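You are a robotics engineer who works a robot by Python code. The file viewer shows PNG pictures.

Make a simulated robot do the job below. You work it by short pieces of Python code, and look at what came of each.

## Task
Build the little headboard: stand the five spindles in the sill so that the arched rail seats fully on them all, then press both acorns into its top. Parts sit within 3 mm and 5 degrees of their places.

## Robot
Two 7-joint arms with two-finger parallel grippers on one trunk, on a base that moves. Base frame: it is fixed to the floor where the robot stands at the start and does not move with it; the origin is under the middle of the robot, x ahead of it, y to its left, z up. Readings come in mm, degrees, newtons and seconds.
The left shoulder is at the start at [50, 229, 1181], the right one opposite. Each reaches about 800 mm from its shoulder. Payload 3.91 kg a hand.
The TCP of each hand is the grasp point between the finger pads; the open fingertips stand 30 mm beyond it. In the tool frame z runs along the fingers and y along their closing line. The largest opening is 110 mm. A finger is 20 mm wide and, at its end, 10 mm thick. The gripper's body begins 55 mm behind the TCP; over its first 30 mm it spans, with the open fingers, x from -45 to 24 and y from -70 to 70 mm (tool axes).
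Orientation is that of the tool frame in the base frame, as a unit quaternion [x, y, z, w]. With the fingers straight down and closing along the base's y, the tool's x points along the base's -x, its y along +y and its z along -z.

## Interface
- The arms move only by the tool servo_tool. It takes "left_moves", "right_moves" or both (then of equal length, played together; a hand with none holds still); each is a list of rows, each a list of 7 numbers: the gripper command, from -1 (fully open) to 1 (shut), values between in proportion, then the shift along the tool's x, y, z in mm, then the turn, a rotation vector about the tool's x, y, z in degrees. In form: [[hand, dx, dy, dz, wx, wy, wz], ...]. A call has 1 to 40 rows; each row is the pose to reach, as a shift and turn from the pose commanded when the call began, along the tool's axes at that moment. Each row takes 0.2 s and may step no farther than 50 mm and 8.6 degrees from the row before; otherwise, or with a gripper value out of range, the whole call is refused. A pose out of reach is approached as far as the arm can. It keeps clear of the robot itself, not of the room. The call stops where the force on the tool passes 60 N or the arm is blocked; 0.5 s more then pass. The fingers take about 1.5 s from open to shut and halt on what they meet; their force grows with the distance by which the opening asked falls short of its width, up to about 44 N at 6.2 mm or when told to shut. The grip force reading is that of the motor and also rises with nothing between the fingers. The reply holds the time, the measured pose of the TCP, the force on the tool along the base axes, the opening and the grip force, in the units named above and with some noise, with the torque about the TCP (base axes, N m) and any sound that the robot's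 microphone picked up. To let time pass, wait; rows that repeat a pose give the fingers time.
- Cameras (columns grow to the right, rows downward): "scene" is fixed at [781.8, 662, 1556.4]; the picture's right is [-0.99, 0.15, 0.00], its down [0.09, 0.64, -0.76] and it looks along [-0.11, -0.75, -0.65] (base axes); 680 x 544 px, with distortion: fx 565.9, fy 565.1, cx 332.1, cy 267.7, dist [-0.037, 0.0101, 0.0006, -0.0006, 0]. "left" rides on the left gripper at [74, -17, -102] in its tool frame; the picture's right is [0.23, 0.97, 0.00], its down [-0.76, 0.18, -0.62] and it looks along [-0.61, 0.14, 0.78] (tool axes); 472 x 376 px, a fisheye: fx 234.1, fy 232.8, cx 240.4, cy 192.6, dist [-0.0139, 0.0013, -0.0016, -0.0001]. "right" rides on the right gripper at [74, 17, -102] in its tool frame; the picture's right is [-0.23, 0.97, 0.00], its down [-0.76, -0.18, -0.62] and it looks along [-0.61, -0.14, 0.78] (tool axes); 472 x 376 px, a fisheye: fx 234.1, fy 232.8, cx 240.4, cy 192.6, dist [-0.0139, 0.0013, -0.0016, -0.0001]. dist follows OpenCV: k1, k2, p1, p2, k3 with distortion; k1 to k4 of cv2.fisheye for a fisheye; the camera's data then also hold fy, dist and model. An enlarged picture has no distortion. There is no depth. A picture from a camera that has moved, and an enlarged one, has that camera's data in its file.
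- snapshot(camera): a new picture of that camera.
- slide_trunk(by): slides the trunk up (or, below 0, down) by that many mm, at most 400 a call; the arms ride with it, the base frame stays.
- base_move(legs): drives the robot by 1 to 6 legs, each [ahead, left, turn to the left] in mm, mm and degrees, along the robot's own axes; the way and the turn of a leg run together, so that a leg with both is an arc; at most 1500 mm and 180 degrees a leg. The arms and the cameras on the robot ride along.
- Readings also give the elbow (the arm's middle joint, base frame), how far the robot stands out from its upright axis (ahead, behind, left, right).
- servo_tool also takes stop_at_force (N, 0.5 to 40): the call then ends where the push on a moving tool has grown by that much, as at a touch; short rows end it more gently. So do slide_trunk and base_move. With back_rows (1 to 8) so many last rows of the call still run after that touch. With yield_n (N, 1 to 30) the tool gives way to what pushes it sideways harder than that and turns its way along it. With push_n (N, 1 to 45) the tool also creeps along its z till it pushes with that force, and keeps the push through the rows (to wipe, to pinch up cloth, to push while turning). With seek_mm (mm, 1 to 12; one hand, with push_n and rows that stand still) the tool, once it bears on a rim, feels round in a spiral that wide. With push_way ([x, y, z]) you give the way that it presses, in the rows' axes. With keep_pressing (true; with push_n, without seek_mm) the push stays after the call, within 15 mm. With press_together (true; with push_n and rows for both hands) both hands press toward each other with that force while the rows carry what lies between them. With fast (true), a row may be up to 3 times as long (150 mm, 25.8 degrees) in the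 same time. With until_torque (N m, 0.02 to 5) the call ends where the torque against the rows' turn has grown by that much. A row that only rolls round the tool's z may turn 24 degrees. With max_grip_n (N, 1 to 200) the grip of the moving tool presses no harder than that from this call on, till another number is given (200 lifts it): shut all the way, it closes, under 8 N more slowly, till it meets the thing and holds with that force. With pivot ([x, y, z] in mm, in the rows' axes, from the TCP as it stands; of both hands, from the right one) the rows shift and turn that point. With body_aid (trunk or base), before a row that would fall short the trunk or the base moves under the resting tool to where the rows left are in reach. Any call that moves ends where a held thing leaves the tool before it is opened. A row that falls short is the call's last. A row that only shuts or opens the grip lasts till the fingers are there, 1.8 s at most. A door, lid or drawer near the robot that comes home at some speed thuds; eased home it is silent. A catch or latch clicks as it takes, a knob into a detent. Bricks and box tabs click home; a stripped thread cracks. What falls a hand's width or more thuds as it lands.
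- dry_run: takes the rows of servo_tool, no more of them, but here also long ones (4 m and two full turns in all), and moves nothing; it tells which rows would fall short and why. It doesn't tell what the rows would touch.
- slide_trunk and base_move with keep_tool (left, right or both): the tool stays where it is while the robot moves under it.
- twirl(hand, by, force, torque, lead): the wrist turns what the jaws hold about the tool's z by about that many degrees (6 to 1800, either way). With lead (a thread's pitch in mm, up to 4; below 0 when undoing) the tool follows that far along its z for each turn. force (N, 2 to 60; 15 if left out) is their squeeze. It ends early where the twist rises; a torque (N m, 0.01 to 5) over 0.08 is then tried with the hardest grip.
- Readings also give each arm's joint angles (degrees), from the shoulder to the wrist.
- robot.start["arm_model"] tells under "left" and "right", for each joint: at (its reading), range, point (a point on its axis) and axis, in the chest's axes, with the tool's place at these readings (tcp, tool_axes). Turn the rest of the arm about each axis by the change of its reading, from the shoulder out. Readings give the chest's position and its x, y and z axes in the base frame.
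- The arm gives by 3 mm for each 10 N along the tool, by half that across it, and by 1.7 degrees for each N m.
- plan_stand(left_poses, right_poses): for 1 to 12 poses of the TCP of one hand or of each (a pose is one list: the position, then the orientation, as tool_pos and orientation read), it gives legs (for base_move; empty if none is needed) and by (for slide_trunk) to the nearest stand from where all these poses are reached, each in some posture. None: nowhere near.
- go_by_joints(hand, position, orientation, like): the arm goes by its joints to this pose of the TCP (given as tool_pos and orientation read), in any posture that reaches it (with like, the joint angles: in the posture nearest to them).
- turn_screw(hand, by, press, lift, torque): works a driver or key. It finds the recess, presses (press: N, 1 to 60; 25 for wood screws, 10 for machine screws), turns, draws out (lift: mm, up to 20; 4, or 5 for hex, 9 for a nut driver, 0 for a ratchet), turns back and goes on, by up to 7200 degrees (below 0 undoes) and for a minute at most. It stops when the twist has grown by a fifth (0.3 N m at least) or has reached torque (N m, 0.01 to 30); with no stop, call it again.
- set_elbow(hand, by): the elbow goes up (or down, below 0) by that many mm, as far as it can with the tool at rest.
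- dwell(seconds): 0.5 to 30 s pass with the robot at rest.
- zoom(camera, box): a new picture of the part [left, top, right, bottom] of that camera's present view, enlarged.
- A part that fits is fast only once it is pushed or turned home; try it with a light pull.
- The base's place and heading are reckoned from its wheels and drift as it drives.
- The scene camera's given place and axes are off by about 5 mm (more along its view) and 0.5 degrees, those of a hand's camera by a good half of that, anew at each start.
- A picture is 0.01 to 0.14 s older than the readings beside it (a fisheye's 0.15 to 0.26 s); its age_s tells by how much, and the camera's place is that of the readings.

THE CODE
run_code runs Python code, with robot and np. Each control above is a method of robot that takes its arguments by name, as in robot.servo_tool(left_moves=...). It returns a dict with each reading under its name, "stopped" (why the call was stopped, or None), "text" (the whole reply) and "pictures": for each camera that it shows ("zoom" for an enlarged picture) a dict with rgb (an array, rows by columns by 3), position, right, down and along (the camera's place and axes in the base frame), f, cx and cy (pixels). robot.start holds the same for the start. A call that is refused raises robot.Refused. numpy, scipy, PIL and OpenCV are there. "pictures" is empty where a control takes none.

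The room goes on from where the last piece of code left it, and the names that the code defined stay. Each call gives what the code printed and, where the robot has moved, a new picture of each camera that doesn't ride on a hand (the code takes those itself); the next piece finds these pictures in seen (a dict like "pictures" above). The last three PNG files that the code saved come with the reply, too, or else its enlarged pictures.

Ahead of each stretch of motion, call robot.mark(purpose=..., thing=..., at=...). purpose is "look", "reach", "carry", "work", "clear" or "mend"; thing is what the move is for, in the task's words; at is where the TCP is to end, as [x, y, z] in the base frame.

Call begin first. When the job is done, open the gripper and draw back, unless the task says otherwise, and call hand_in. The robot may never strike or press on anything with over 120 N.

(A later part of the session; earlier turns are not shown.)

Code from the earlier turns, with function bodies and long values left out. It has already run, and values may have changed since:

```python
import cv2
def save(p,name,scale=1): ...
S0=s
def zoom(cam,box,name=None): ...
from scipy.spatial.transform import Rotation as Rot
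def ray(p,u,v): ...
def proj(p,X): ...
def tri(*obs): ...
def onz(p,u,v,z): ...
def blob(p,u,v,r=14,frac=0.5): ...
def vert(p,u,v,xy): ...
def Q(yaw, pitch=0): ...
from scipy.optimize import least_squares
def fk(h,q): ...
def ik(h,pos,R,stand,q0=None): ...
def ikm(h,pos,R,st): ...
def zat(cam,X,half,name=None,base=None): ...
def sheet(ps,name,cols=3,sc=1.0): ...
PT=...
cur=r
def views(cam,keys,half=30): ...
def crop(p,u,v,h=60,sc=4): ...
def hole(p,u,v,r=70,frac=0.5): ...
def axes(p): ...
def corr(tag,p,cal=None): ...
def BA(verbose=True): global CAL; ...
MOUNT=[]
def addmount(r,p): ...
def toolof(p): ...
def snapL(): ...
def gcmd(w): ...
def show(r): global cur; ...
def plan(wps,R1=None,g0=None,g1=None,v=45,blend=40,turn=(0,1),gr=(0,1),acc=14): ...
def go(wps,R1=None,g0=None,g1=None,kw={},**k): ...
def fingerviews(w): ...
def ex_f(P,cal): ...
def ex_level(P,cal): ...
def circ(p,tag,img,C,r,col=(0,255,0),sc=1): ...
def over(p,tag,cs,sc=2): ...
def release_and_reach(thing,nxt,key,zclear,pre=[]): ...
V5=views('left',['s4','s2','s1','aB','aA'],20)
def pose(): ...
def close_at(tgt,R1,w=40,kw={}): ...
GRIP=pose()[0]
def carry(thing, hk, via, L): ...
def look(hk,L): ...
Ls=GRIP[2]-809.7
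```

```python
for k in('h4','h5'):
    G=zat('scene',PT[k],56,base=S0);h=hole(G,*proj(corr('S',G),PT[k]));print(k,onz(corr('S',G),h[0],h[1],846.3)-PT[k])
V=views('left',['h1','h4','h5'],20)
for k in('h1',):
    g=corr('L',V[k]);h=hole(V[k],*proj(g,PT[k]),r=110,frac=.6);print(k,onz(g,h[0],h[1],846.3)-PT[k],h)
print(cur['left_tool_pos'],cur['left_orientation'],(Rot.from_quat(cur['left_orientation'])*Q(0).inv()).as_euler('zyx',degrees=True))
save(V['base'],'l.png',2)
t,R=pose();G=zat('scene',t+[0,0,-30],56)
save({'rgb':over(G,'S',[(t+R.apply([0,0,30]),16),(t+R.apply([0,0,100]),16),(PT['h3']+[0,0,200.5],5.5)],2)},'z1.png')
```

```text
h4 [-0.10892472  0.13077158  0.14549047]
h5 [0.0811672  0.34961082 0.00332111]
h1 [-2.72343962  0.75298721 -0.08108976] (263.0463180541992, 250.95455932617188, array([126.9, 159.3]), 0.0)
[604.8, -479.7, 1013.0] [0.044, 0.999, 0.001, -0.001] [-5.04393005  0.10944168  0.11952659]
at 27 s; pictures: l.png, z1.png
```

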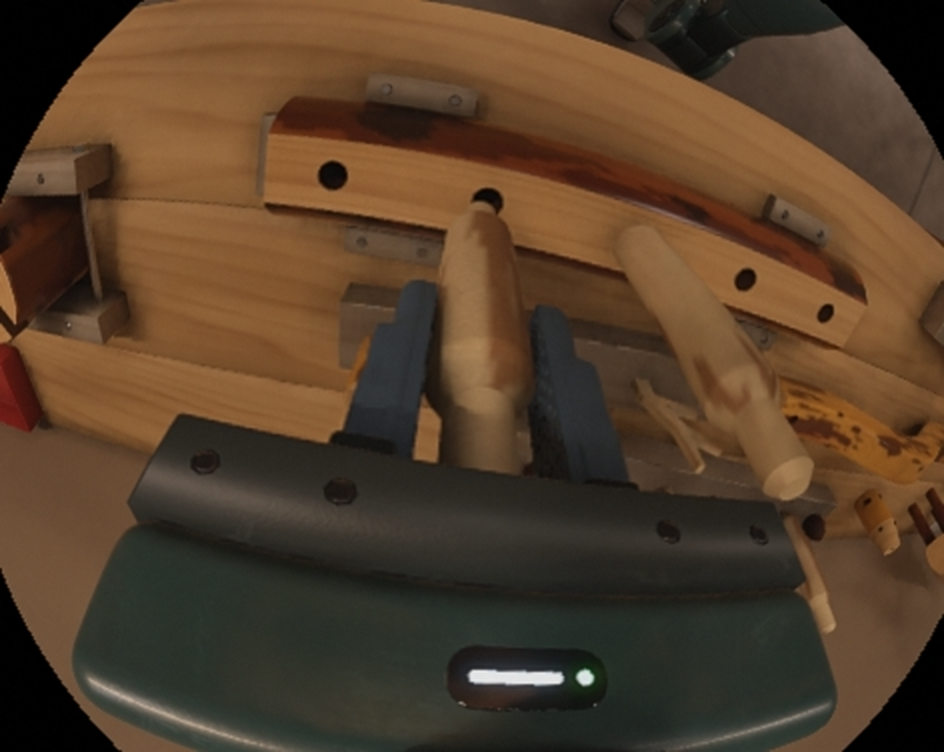

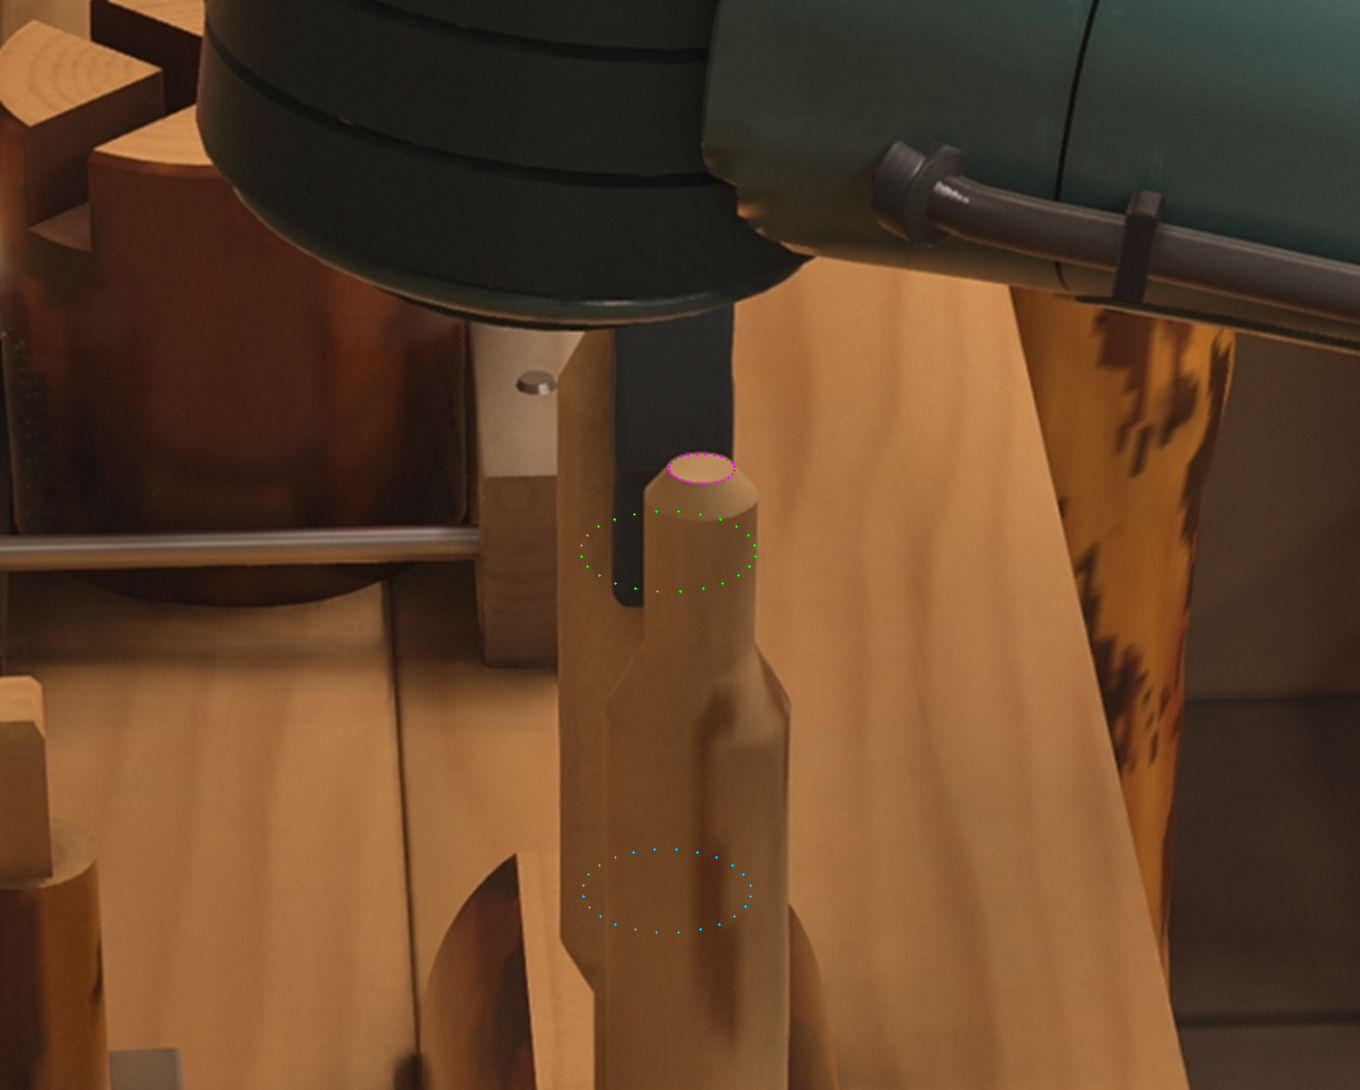

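```python
PT['t3']=PT['h3']+[0,0,200.5]
V=views('left',['h1','h2','h4','h5','t3','r1'],20)
sheet([over(V[k],'L',[(PT[k],5.5 if k[0]!='h' else 9.8)],1) for k in ['h1','h2','h4','h5','t3','r1']],'z1.png')
```

```text
at 27 s; pictures: z1.png
```

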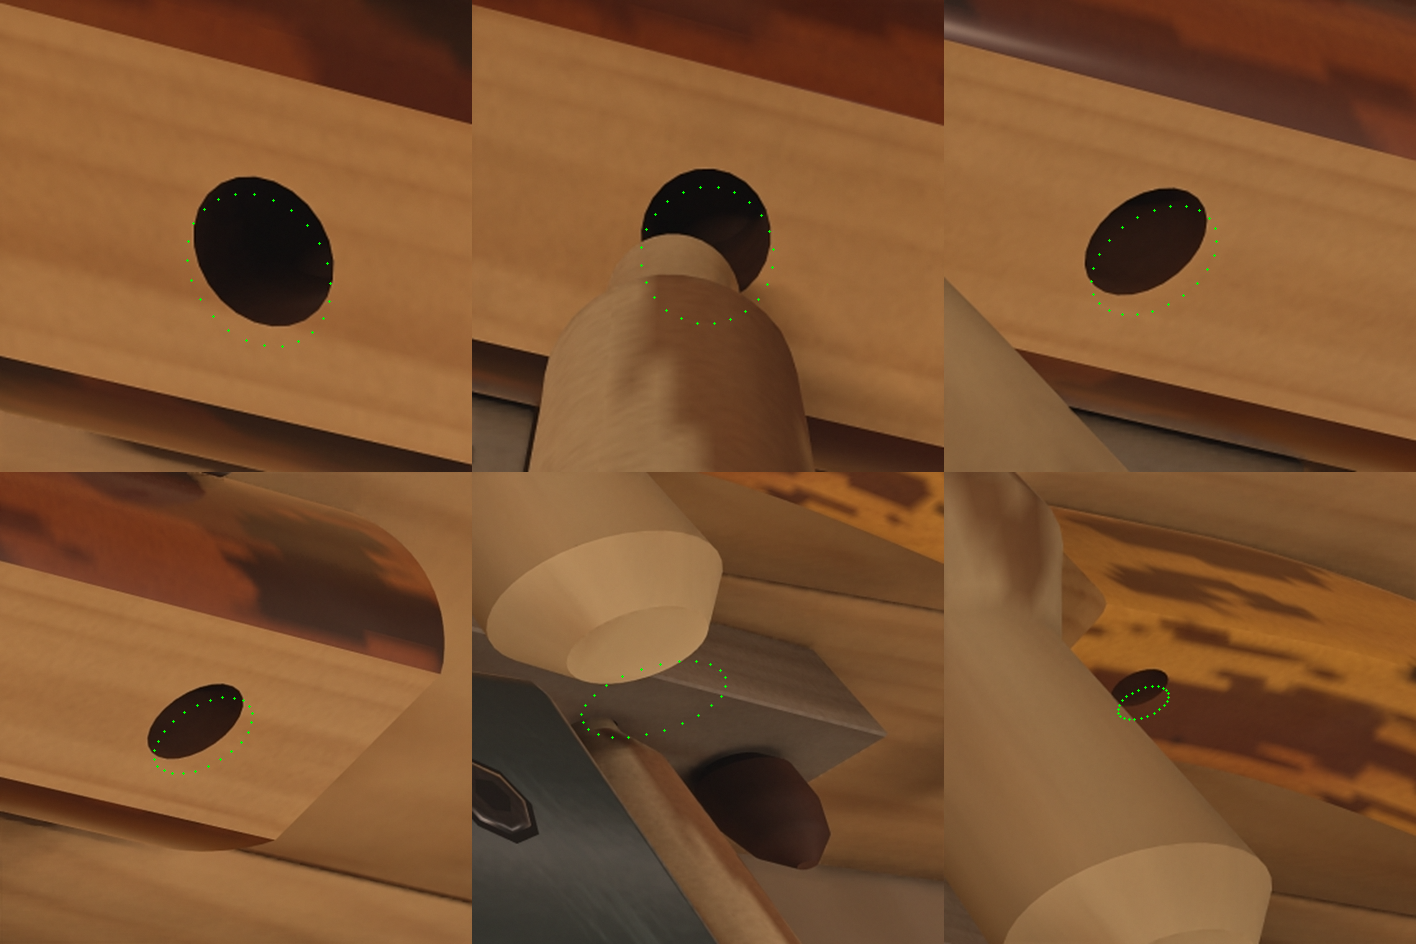

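```python
def shifted(p,x):
    q=corr('L',p);Rr=Rot.from_rotvec(np.radians(x[3:])).as_matrix()
    q.update(position=q['position']+x[:3],right=Rr@q['right'],down=Rr@q['down'],along=Rr@q['along']);return q
def pnp(obs):
    def f(x):
        res=[]
        for p,X,u,v in obs:
            o,d=ray(shifted(p,x),u,v);res.extend(np.cross(np.array(X)-o,d)/0.3)
        return np.r_[res,x[:3]/3,x[3:]/0.3]
    s=least_squares(f,np.zeros(6));print('pnp',s.x.round(2),np.linalg.norm(s.fun[:-6].reshape(-1,3),axis=1).round(1));return s.x
ob=[(V[k],PT[k],*hole(V[k],*uv,r=100,frac=.6)[:2]) for k,uv in[('h1',(263,251)),('h4',(202,241)),('h5',(195,249))]]+[(V['t3'],PT['t3'],165.5,172.5),(V['r1'],PT['r1'],196,215)]
x=pnp(ob)
print(cur['text'])
qj=cur['left_joint angles'];pf,Rf,_=fk('left',qj);A=np.array(cur['chest axes']).T;print(A@pf+cur['chest position'])
```

```text
pnp [ 2.54  0.61  4.11 -0.03  0.16 -0.05] [0.2 0.3 0.6 0.2 0.7]
time: 26.6
left_tool_pos: [604.8, -479.7, 1013.0]
left_orientation: [0.044, 0.999, 0.001, -0.001]
left_ft_force: [-0.1, 0.8, -0.2]
left_moment: [0.0, 0.02, 0.02]
left_gripper_width: 30.6
left_grasp_force: 44.5
left_joint angles: [97.3, 16.7, -95.4, 91.5, -82.9, 86.6, -79.9]
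left_elbow: [662.7, -186.7, 1218.8]
right_tool_pos: [312.6, -782.8, 1111.7]
right_orientation: [0.266, 0.964, 0.0, -0.001]
right_ft_force: [0.3, -0.1, 0.3]
right_moment: [0.0, 0.01, 0.02]
right_gripper_width: 110.4
right_grasp_force: 0.2
right_joint angles: [-6.8, 109.3, 17.8, 113.8, -68.3, 91.5, -151.7]
right_elbow: [14.9, -748.8, 1288.4]
left joints allow a turn about the tool's z of: [90.0, -280.0]
trunk travel left (down, up): [-402.0, 101.0]
robot x, y, heading: [208.8, -262.8, -31.0]
stands out: [498.0, 295.0, 357.0, 590.0]
chest position: [210.0, -262.7, 1182.1]
chest axes: [[0.8593, -0.5115, 0.0], [0.5115, 0.8593, 0.0], [0.0, 0.0, 1.0]]
[ 605.14583392 -479.14949644 1013.03866665]
at 27 s; pictures: none, as the robot has not moved
```

```python
show(robot.dwell(seconds=0.5))
V6,G6=look('h2',Ls)
```

```text
t 27.1 stop None pos [ 604.8 -480.1 1012.8] ypr [-4.94  0.12  0.15] F [-0.6, 0.7, -1.5] M [0.0, 0.01, -0.01] w 30.6 g 43.9 
 q [97.3, 16.7, -95.5, 91.5, -82.9, 86.6, -79.9] el [661.9, -186.3, 1217.9] chest [210.0, -262.7, 1182.1]
tcp-hole [ -0.5  -3.7 166.4]
at 27 s; pictures: scene, z1.png
```

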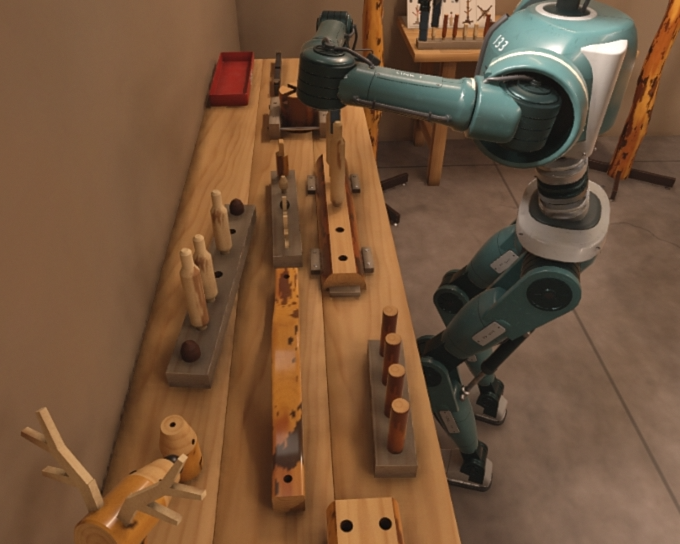

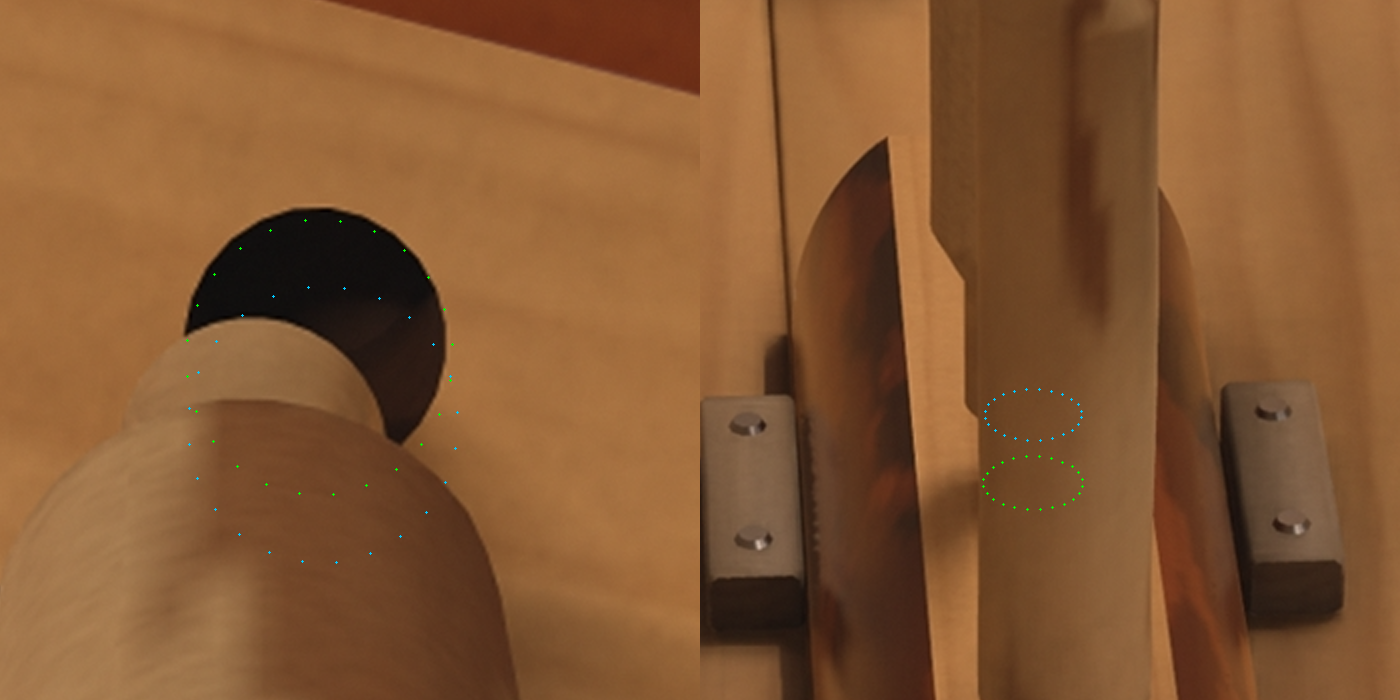

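```python
VS={}  # settled views for calibration
VS['a']=views('left',['h1','h4','h5','t3','r1'],20)
def insert(dx,dy,L):
    t,R=pose()
    rows=[[1,*R.inv().apply([dx,dy,-3]),0,0,0]]
    n=6;dz=t[2]-(816+L)+7
    rows+=[[1,*R.inv().apply([dx,dy,-3-(dz-3)*(i+1)/n]),0,0,0] for i in range(n)]
    show(robot.servo_tool(left_moves=[[float(x) for x in r] for r in rows],stop_at_force=12))
    print('lower end at',round(pose()[0][2]-L,1))
insert(-3.4,4.1,Ls)
save(snapL(),'l.png',2)
```

```text
t 30.0 stop stopped in row 7 (left hand): the force on the tool changed by as much as was asked; the commanded pose now lies on the row's line, as far along as the tool got pos [ 603.2 -475.6  971.6] ypr [-5.07  0.23  0.19] F [0.5, -0.4, 1.3] M [-0.02, 0.1, -0.03] w 30.6 g 43.9 
 q [93.4, 17.1, -98.0, 92.8, -86.8, 83.0, -78.9] el [668.1, -186.3, 1198.3] chest [209.7, -262.5, 1181.9]
  >> left joints allow a turn about the tool's z of: [90.0, -250.0]
  >> stopped in row 7 (left hand): the force on the tool changed by as much as was asked; the commanded pose now lies on the row's line, as far along as the tool got
lower end at 815.5
at 30 s; pictures: scene, l.png
```

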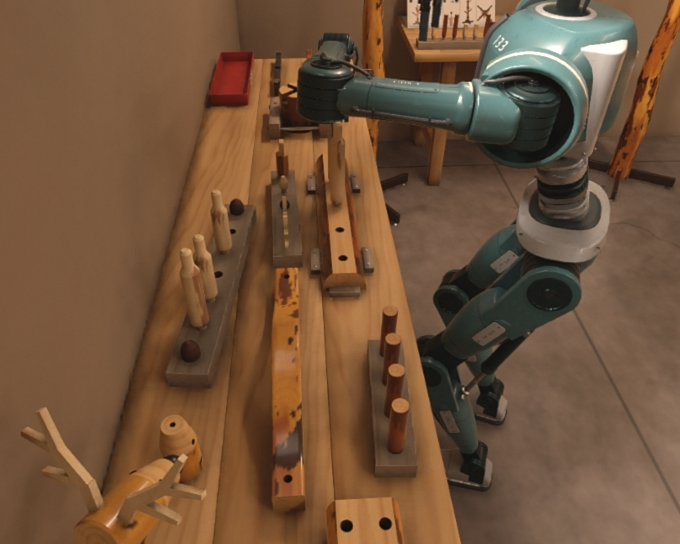

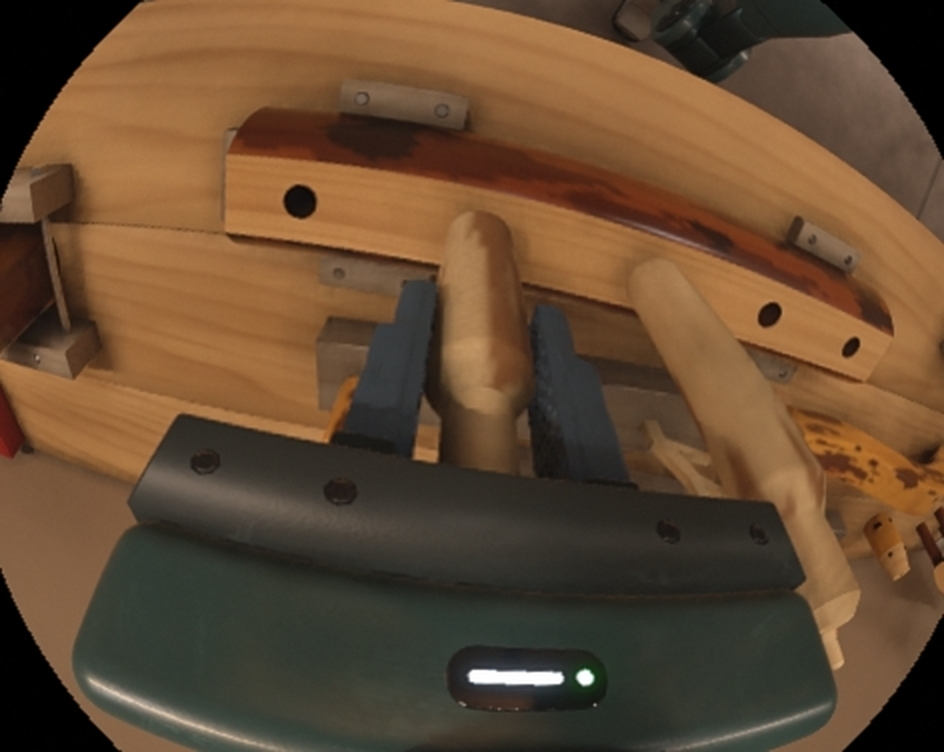

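```python
import time
def release_and_hover(thing,nxt,key,zclear,keys,tag,yaw=-5,via=[]):
    t,R=pose();s=PT[key]
    robot.mark(purpose='clear',thing=thing,at=[float(t[0]),float(t[1]),float(zclear)])
    show(robot.servo_tool(left_moves=[[gcmd(50),0,0,0,0,0,0]]))
    if keys: VS[tag]=views('left',keys,20)
    robot.mark(purpose='reach',thing=nxt,at=[float(s[0]),float(s[1]),float(s[2]-46)])
    t,R=pose()
    go([[t[0],t[1],zclear+30]]+via+[[s[0],s[1],s[2]+85],s+[0,0,46]],Q(yaw),gcmd(50),blend=35,acc=11)
    time.sleep(0.5)
    print('err',(pose()[0]-s-[0,0,46]).round(1))
release_and_hover('medium spindle','medium spindle','s1',1085,['h1','h4','h5'],'b')
VS['c']=V=views('left',['s1','s2','s4','aA','r1','r2'],20)
sheet([over(V[k],'L',[(PT[k],5.5)],1) for k in ['s1','s2','s4','aA','r1','r2']],'z1.png')
save(V['base'],'l.png',2)
```

```text
t 30.8 stop None pos [ 601.5 -475.8  968.6] ypr [-4.98  0.27  0.16] F [0.3, -0.7, -1.2] M [0.02, 0.01, 0.01] w 50.5 g 0.2 
 q [93.3, 17.1, -98.1, 92.8, -86.9, 82.9, -78.9] el [667.0, -184.5, 1193.0] chest [209.9, -262.6, 1182.0]
  >> left joints allow a turn about the tool's z of: [90.0, -250.0]
t 35.1 stop None pos [ 901.8  -47.3 1058.2] ypr [-5.08 -0.08 -0.1 ] F [-0.3, -0.5, -0.2] M [0.03, -0.01, 0.02] w 50.5 g 0.0 
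 q [100.2, 66.8, -92.6, 64.5, -89.3, 97.7, -156.6] el [632.2, 78.0, 1208.0] chest [210.4, -262.7, 1182.5]
  >> left joints allow a turn about the tool's z of: [10.0, -320.0]
err [-1.2  1.2  1.6]
Traceback (most recent call last):
  File "code36", line 14, in <module>
    VS['c']=V=views('left',['s1','s2','s4','aA','r1','r2'],20)
              ~~~~~^^^^^^^^^^^^^^^^^^^^^^^^^^^^^^^^^^^^^^^^^^^
  File "code13", line 6, in views
    p=zat(cam,PT[k],half,base=b);p['basecam']=b;out[k]=p
  File "code11", line 8, in zat
    return zoom(cam,[int(round(x)) for x in box],name)
  File "code2", line 4, in zoom
    p=robot.zoom(camera=cam,box=box)['pictures']['zoom']
      ~~~~~~~~~~^^^^^^^^^^^^^^^^^^^^
Refused: -4 is not a number from 0 to 376
at 35 s; pictures: scene, 209_zoom.png, 210_zoom.png, 211_zoom.png
```

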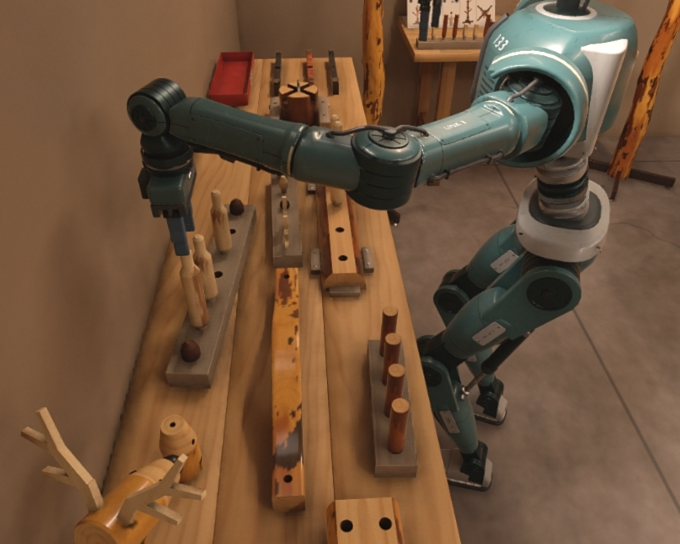

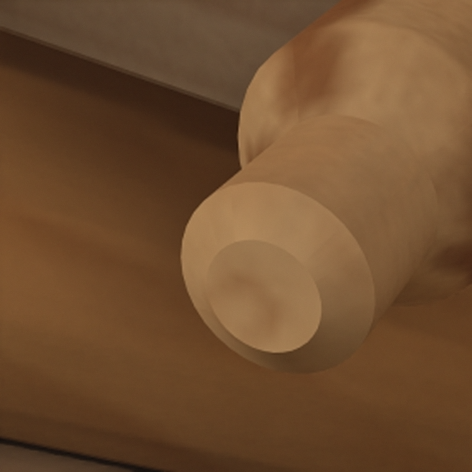

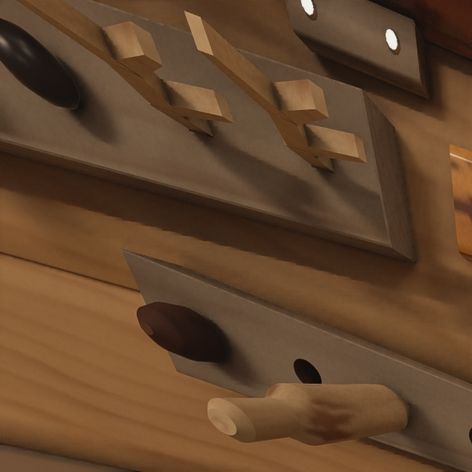

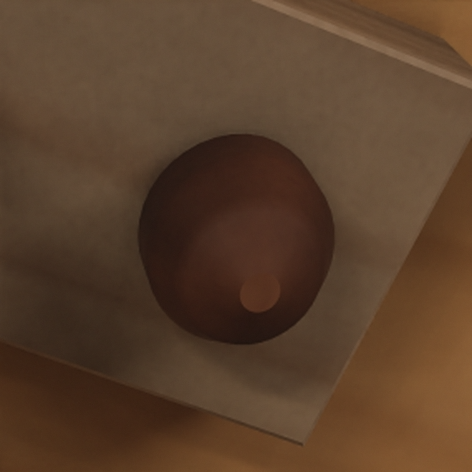

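```python
def settle(): show(robot.dwell(seconds=0.5))
Va=views('left',['s1'],20)
settle()
VS['c']=V=views('left',['s1','s2','aA','r2'],20)
sheet([over(Va['s1'],'L',[(PT['s1'],5.5)],1)]+[over(V[k],'L',[(PT[k],5.5)],1) for k in ['s1','s2','aA','r2']]+[VS['a']['t3']],'z1.png')
save(V['base'],'l.png',2)
tc,Rc=pose();Gc=zat('scene',tc+[0,0,-20],56)
im=over(Gc,'S',[(PT['s1'],5.5)])
for s_ in(-1,1):
  for x_ in(10,-10):
    for y_ in (25.3,35.3):
      u,v=proj(corr('S',Gc),tc+Rc.apply([x_,s_*y_,30]));cv2.circle(im,(int(2*u+1),int(2*v+1)),2,(0,255,255),-1)
save({'rgb':im},'z2.png')
```

```text
t 35.6 stop None pos [ 901.8  -47.4 1058.3] ypr [-5.07 -0.13 -0.13] F [-0.3, -0.3, -0.2] M [-0.05, -0.03, 0.03] w 50.5 g 0.0 
 q [100.2, 66.9, -92.6, 64.6, -89.3, 97.7, -156.6] el [632.2, 78.0, 1208.0] chest [210.4, -262.6, 1182.5]
at 36 s; pictures: scene, z1.png, l.png, z2.png
```

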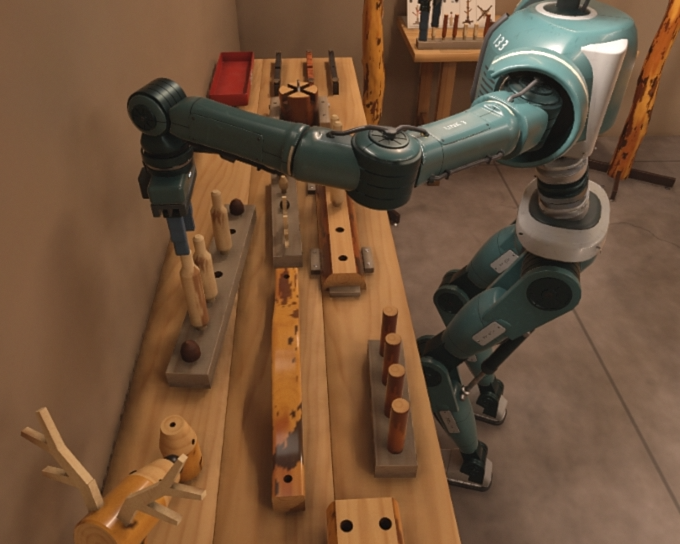

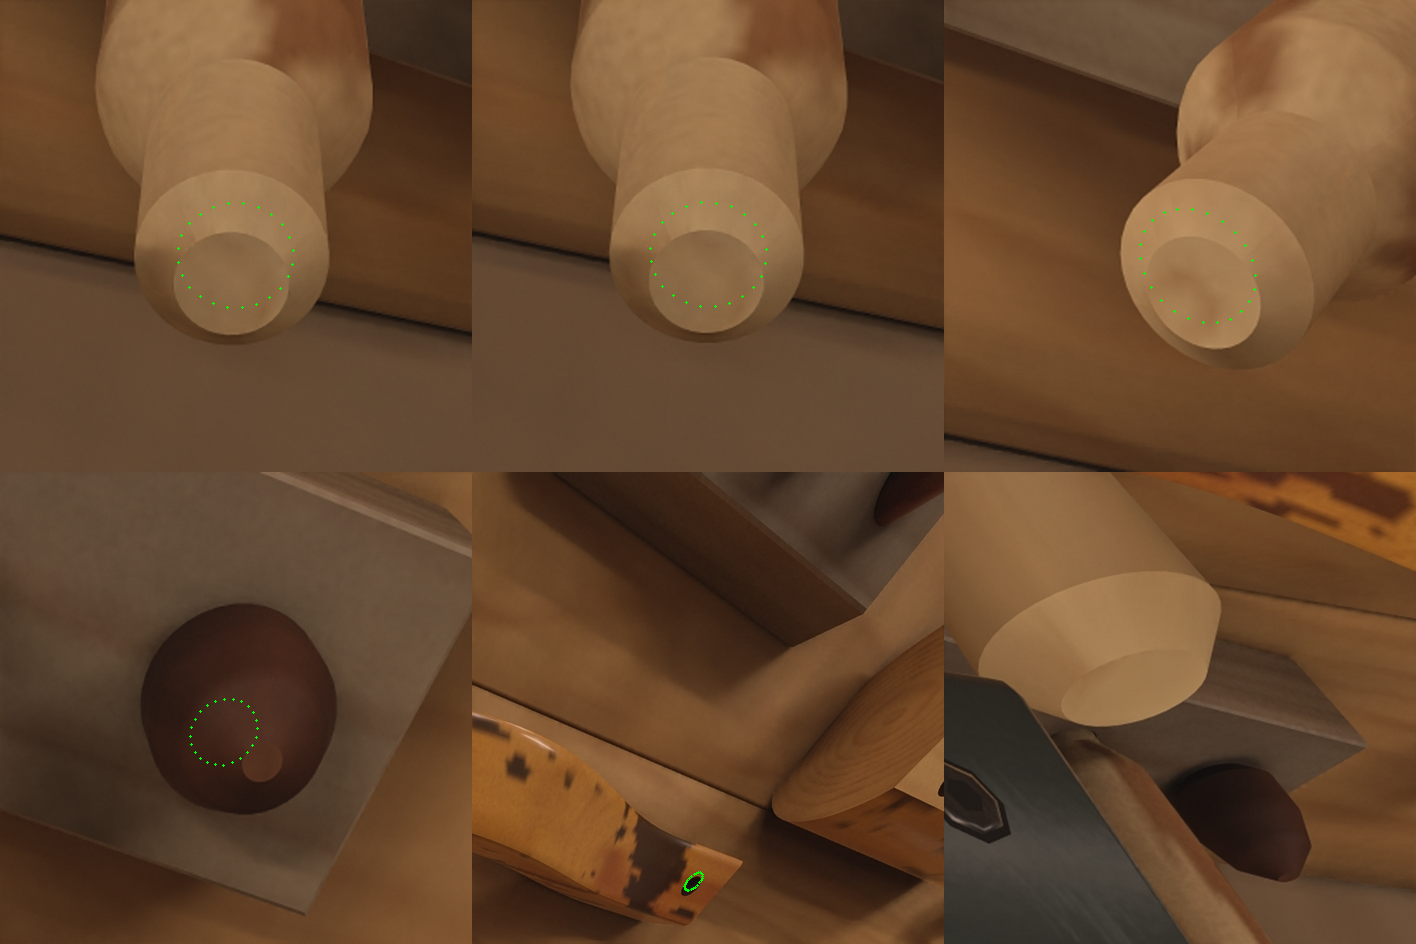

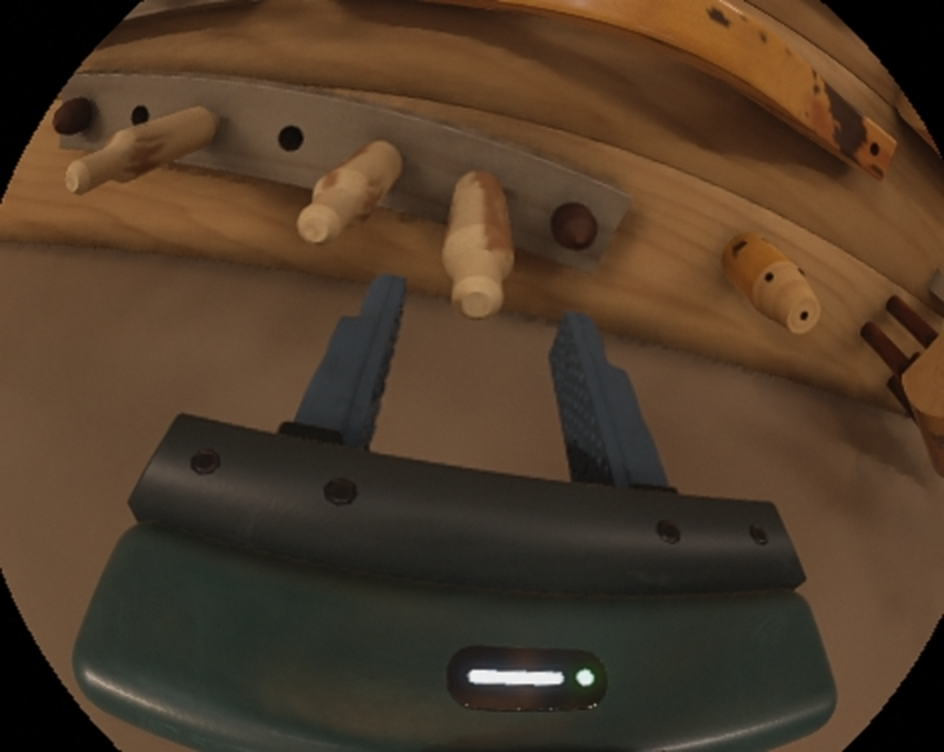

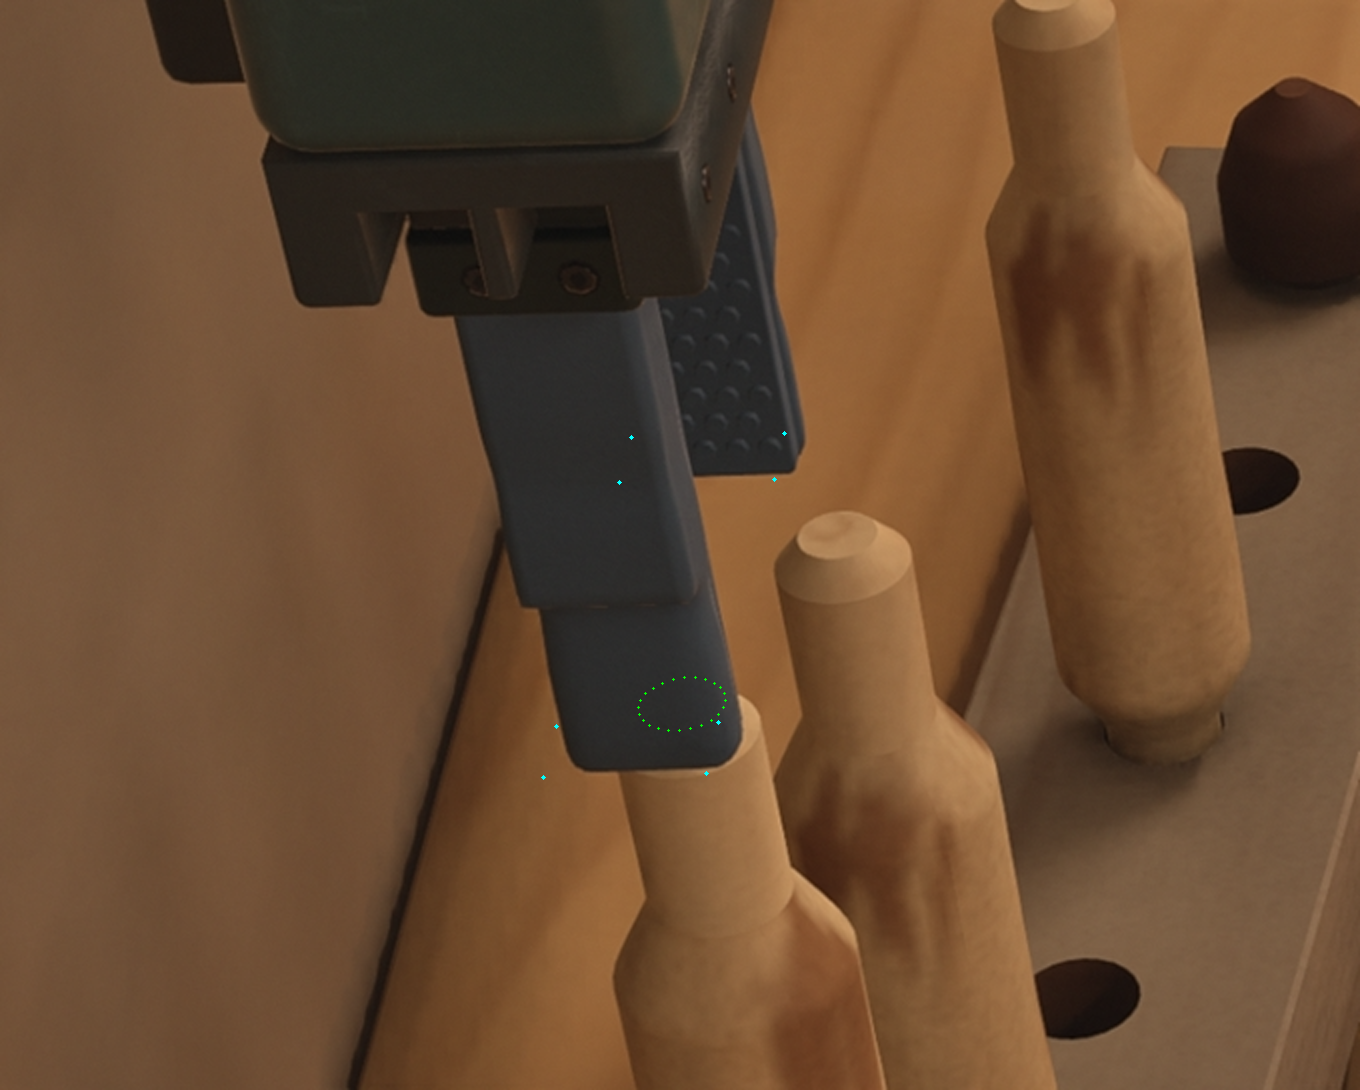

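```python
def grab(tgt,yaw=-5):
    tgt=np.array(tgt,float);t,R=pose()
    rows=plan([[tgt[0],tgt[1],t[2]-20],tgt],Q(yaw),gcmd(50),gcmd(44),v=25,acc=10,blend=10,gr=(0.5,1))
    rows.append([1]+rows[-1][1:])
    show(robot.servo_tool(left_moves=rows));t=pose()[0];print('err',(t-tgt).round(1));return t[2]-809.7
Ls=grab([906.1,-48.9,964.5])
save(snapL(),'l.png',2)
```

```text
t 37.6 stop None pos [904.3 -47.3 963.8] ypr [-4.98  0.06  0.06] F [-1.1, 0.9, 0.2] M [-0.01, 0.0, 0.01] w 30.8 g 43.8 
 q [88.8, 66.9, -94.1, 64.4, -88.2, 85.1, -156.9] el [633.6, 75.3, 1178.2] chest [210.4, -262.7, 1182.5]
  >> left joints allow a turn about the tool's z of: [10.0, -330.0]
err [-1.6  1.1 -1.2]
at 38 s; pictures: scene, l.png
```

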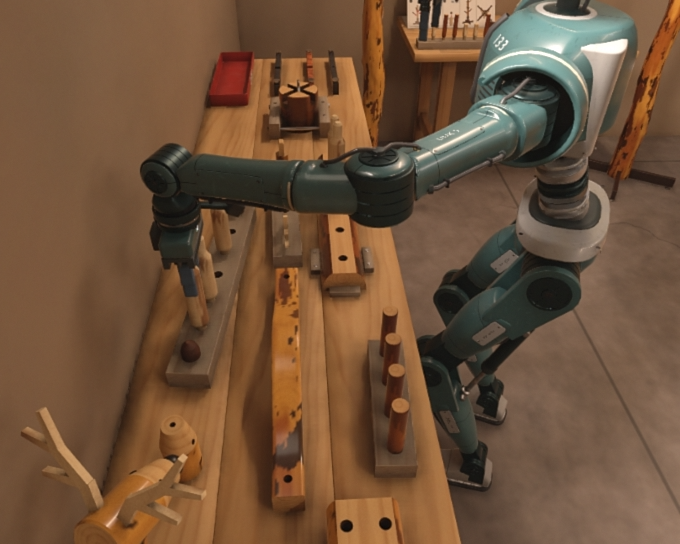

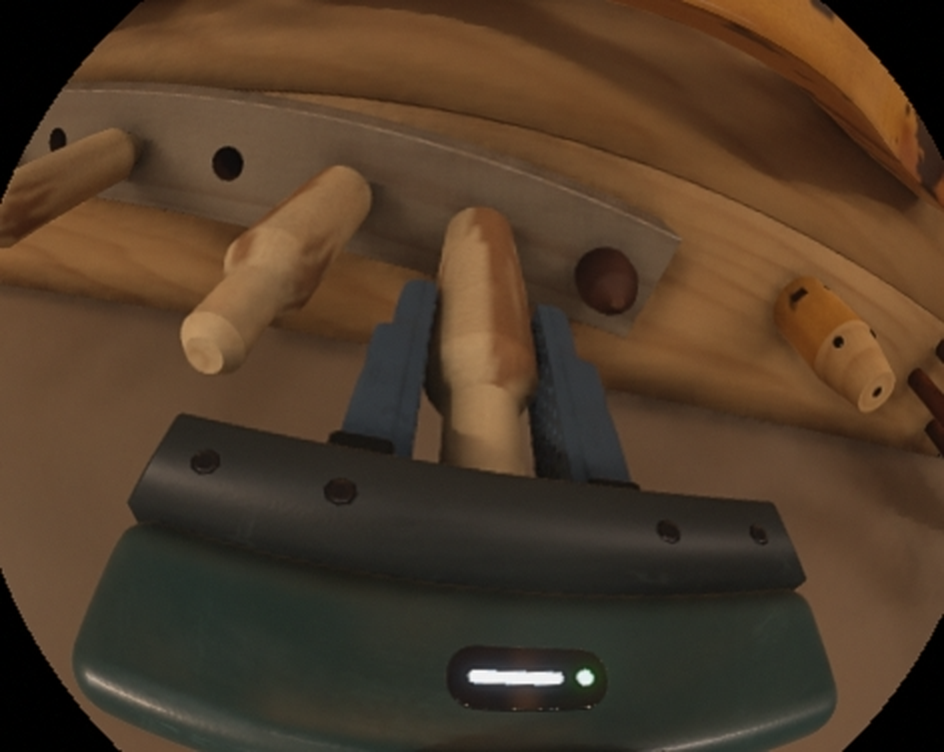

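```python
VS['d']=views('left',['s2','aA'],20)
def carry(thing,hk,via,L):
    t,R=pose();h=PT[hk];zc=950+L
    robot.mark(purpose='carry',thing=thing,at=[float(h[0]),float(h[1]),float(816+L)])
    go([[t[0],t[1],zc]]+[[*v,zc] for v in via]+[[h[0],h[1],zc],[h[0],h[1],846+15+L]],None,1,blend=60,acc=11)
    settle()
    return look(hk,L)
V7,G7=carry('medium spindle','h4',[(810,-95),(710,-255)],Ls)
```

```text
t 41.4 stop None pos [ 623.  -289.2 1014.2] ypr [-5.15  0.08 -0.02] F [0.3, 0.2, -1.0] M [0.01, 0.01, 0.0] w 30.8 g 43.9 
 q [97.8, 53.1, -94.4, 124.0, -85.1, 89.0, -83.6] el [663.1, 9.2, 1208.9] chest [210.4, -262.6, 1182.2]
  >> left joints allow a turn about the tool's z of: [80.0, -250.0]
t 41.9 stop None pos [ 623.4 -289.3 1014.1] ypr [-5.12  0.09 -0.03] F [-1.0, -0.6, -0.6] M [-0.01, 0.01, 0.0] w 30.8 g 44.1 
 q [97.8, 53.1, -94.4, 124.0, -85.1, 88.9, -83.6] el [661.3, 9.8, 1206.9] chest [210.5, -262.7, 1182.2]
tcp-hole [  2.   -2.2 168.1]
at 42 s; pictures: scene, z1.png
```

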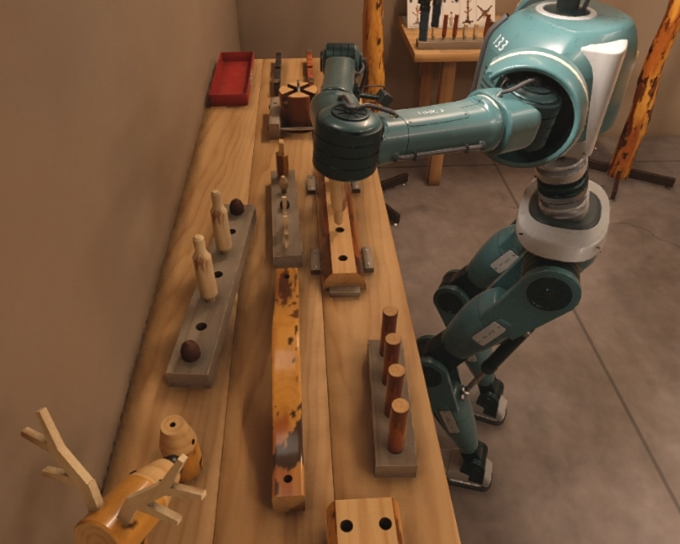

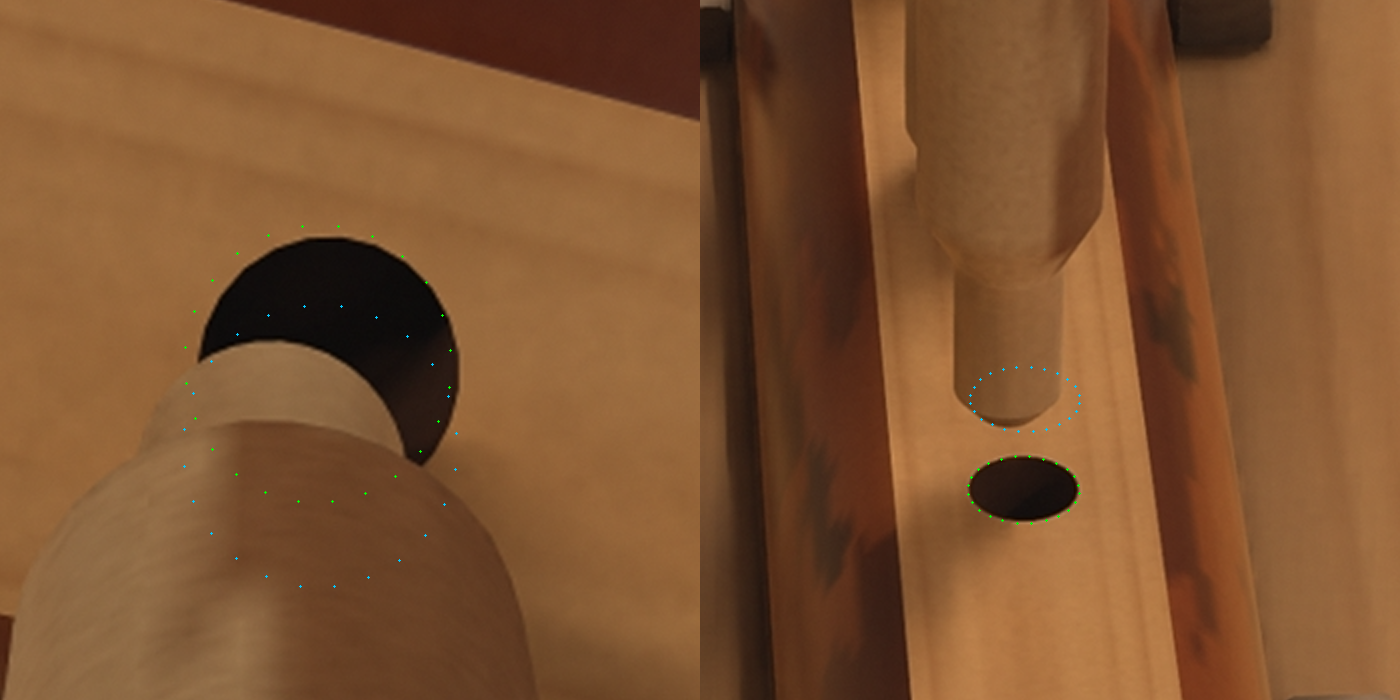

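```python
VS['e']=views('left',['h5','r1'],20)
insert(-2.4,3.9,Ls)
save(snapL(),'l.png',2)
```

```text
t 44.9 stop stopped in row 7 (left hand): the force on the tool changed by as much as was asked; the commanded pose now lies on the row's line, as far along as the tool got pos [ 621.3 -286.5  969.4] ypr [-5.05  0.18  0.14] F [-1.1, -0.3, 1.3] M [0.07, 0.14, -0.02] w 30.8 g 44.1 
 q [92.2, 53.6, -97.3, 124.6, -91.8, 84.8, -83.3] el [664.1, 9.2, 1183.9] chest [210.2, -262.6, 1182.0]
  >> left joints allow a turn about the tool's z of: [90.0, -250.0]
  >> stopped in row 7 (left hand): the force on the tool changed by as much as was asked; the commanded pose now lies on the row's line, as far along as the tool got
lower end at 816.1
at 45 s; pictures: scene, l.png
```

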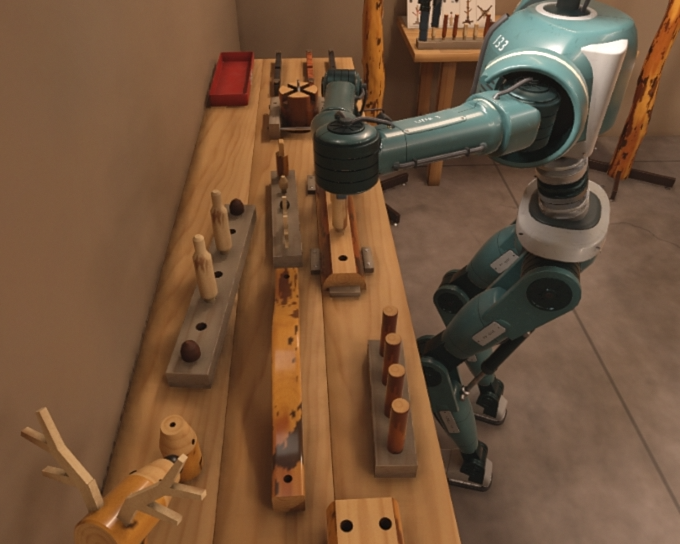

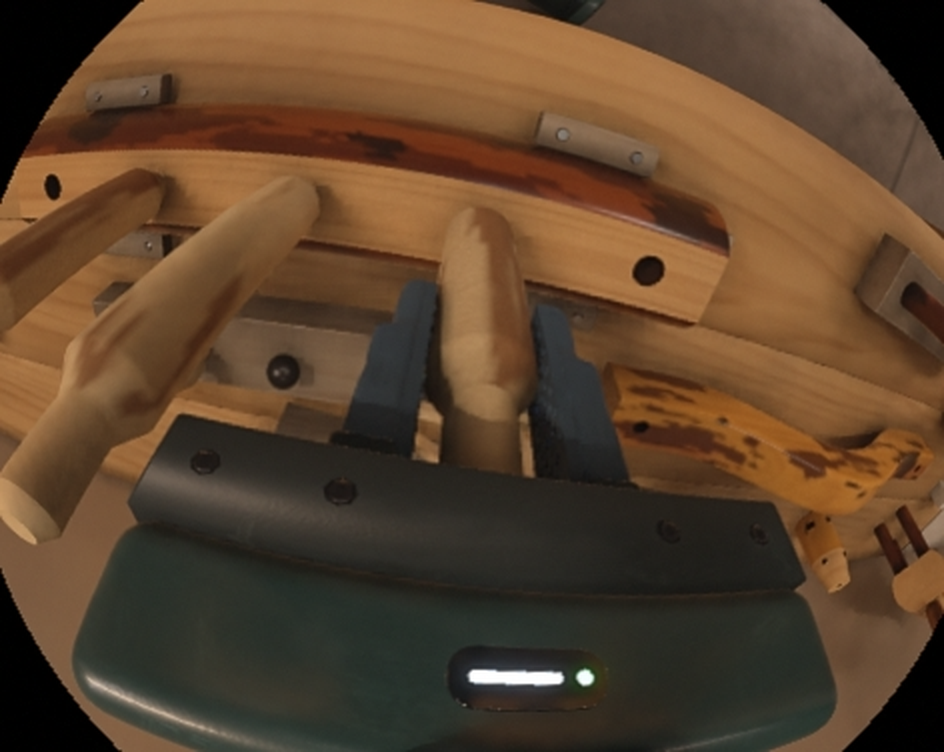

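```python
def release_and_hover(thing,nxt,s,zclear,keys,tag,yaw=-5,via=[]):
    t,R=pose()
    robot.mark(purpose='clear',thing=thing,at=[float(t[0]),float(t[1]),float(zclear)])
    show(robot.servo_tool(left_moves=[[gcmd(50),0,0,0,0,0,0]]))
    if keys: VS[tag]=views('left',keys,20)
    robot.mark(purpose='reach',thing=nxt,at=[float(s[0]),float(s[1]),float(s[2]-46)])
    t,R=pose()
    go([[t[0],t[1],zclear+30]]+via+[[s[0],s[1],s[2]+85],s+[0,0,46]],Q(yaw),gcmd(50),blend=35,acc=11)
    settle()
    print('err',(pose()[0]-s-[0,0,46]).round(1))
release_and_hover('medium spindle','short spindle',PT['s4']+[1.5,0,0],1062,['h5','r1'],'f')
VS['g']=V=views('left',['s4','s2','aB','aA','r1'],20)
sheet([over(V[k],'L',[(PT[k],5.5)],1) for k in ['s4','s2','aB','aA','r1']],'z1.png')
```

```text
t 45.7 stop None pos [ 623.  -284.7  969.9] ypr [-5.07  0.19  0.05] F [1.0, 0.1, 0.9] M [-0.03, 0.01, 0.01] w 49.4 g 0.1 
 q [92.2, 53.9, -97.3, 124.7, -91.8, 84.8, -83.4] el [664.1, 10.1, 1189.0] chest [210.4, -262.7, 1182.2]
  >> left joints allow a turn about the tool's z of: [90.0, -250.0]
t 49.1 stop None pos [ 864.6 -252.9 1030.2] ypr [-4.65  0.09 -0.12] F [-0.8, -0.4, -0.6] M [-0.02, -0.02, -0.02] w 49.4 g 0.0 
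 q [95.1, 47.3, -91.5, 70.6, -87.4, 93.3, -130.4] el [671.6, -24.4, 1202.1] chest [210.4, -262.7, 1182.6]
  >> left joints allow a turn about the tool's z of: [40.0, -300.0]
t 49.6 stop None pos [ 864.4 -253.3 1030.2] ypr [-4.66  0.06 -0.14] F [0.3, -0.7, 0.1] M [-0.04, -0.02, -0.01] w 49.4 g 0.2 
 q [95.1, 47.3, -91.5, 70.7, -87.4, 93.3, -130.4] el [671.6, -24.4, 1202.1] chest [210.4, -262.6, 1182.6]
err [-0.7  1.8 -0.4]
at 50 s; pictures: scene, z1.png
```

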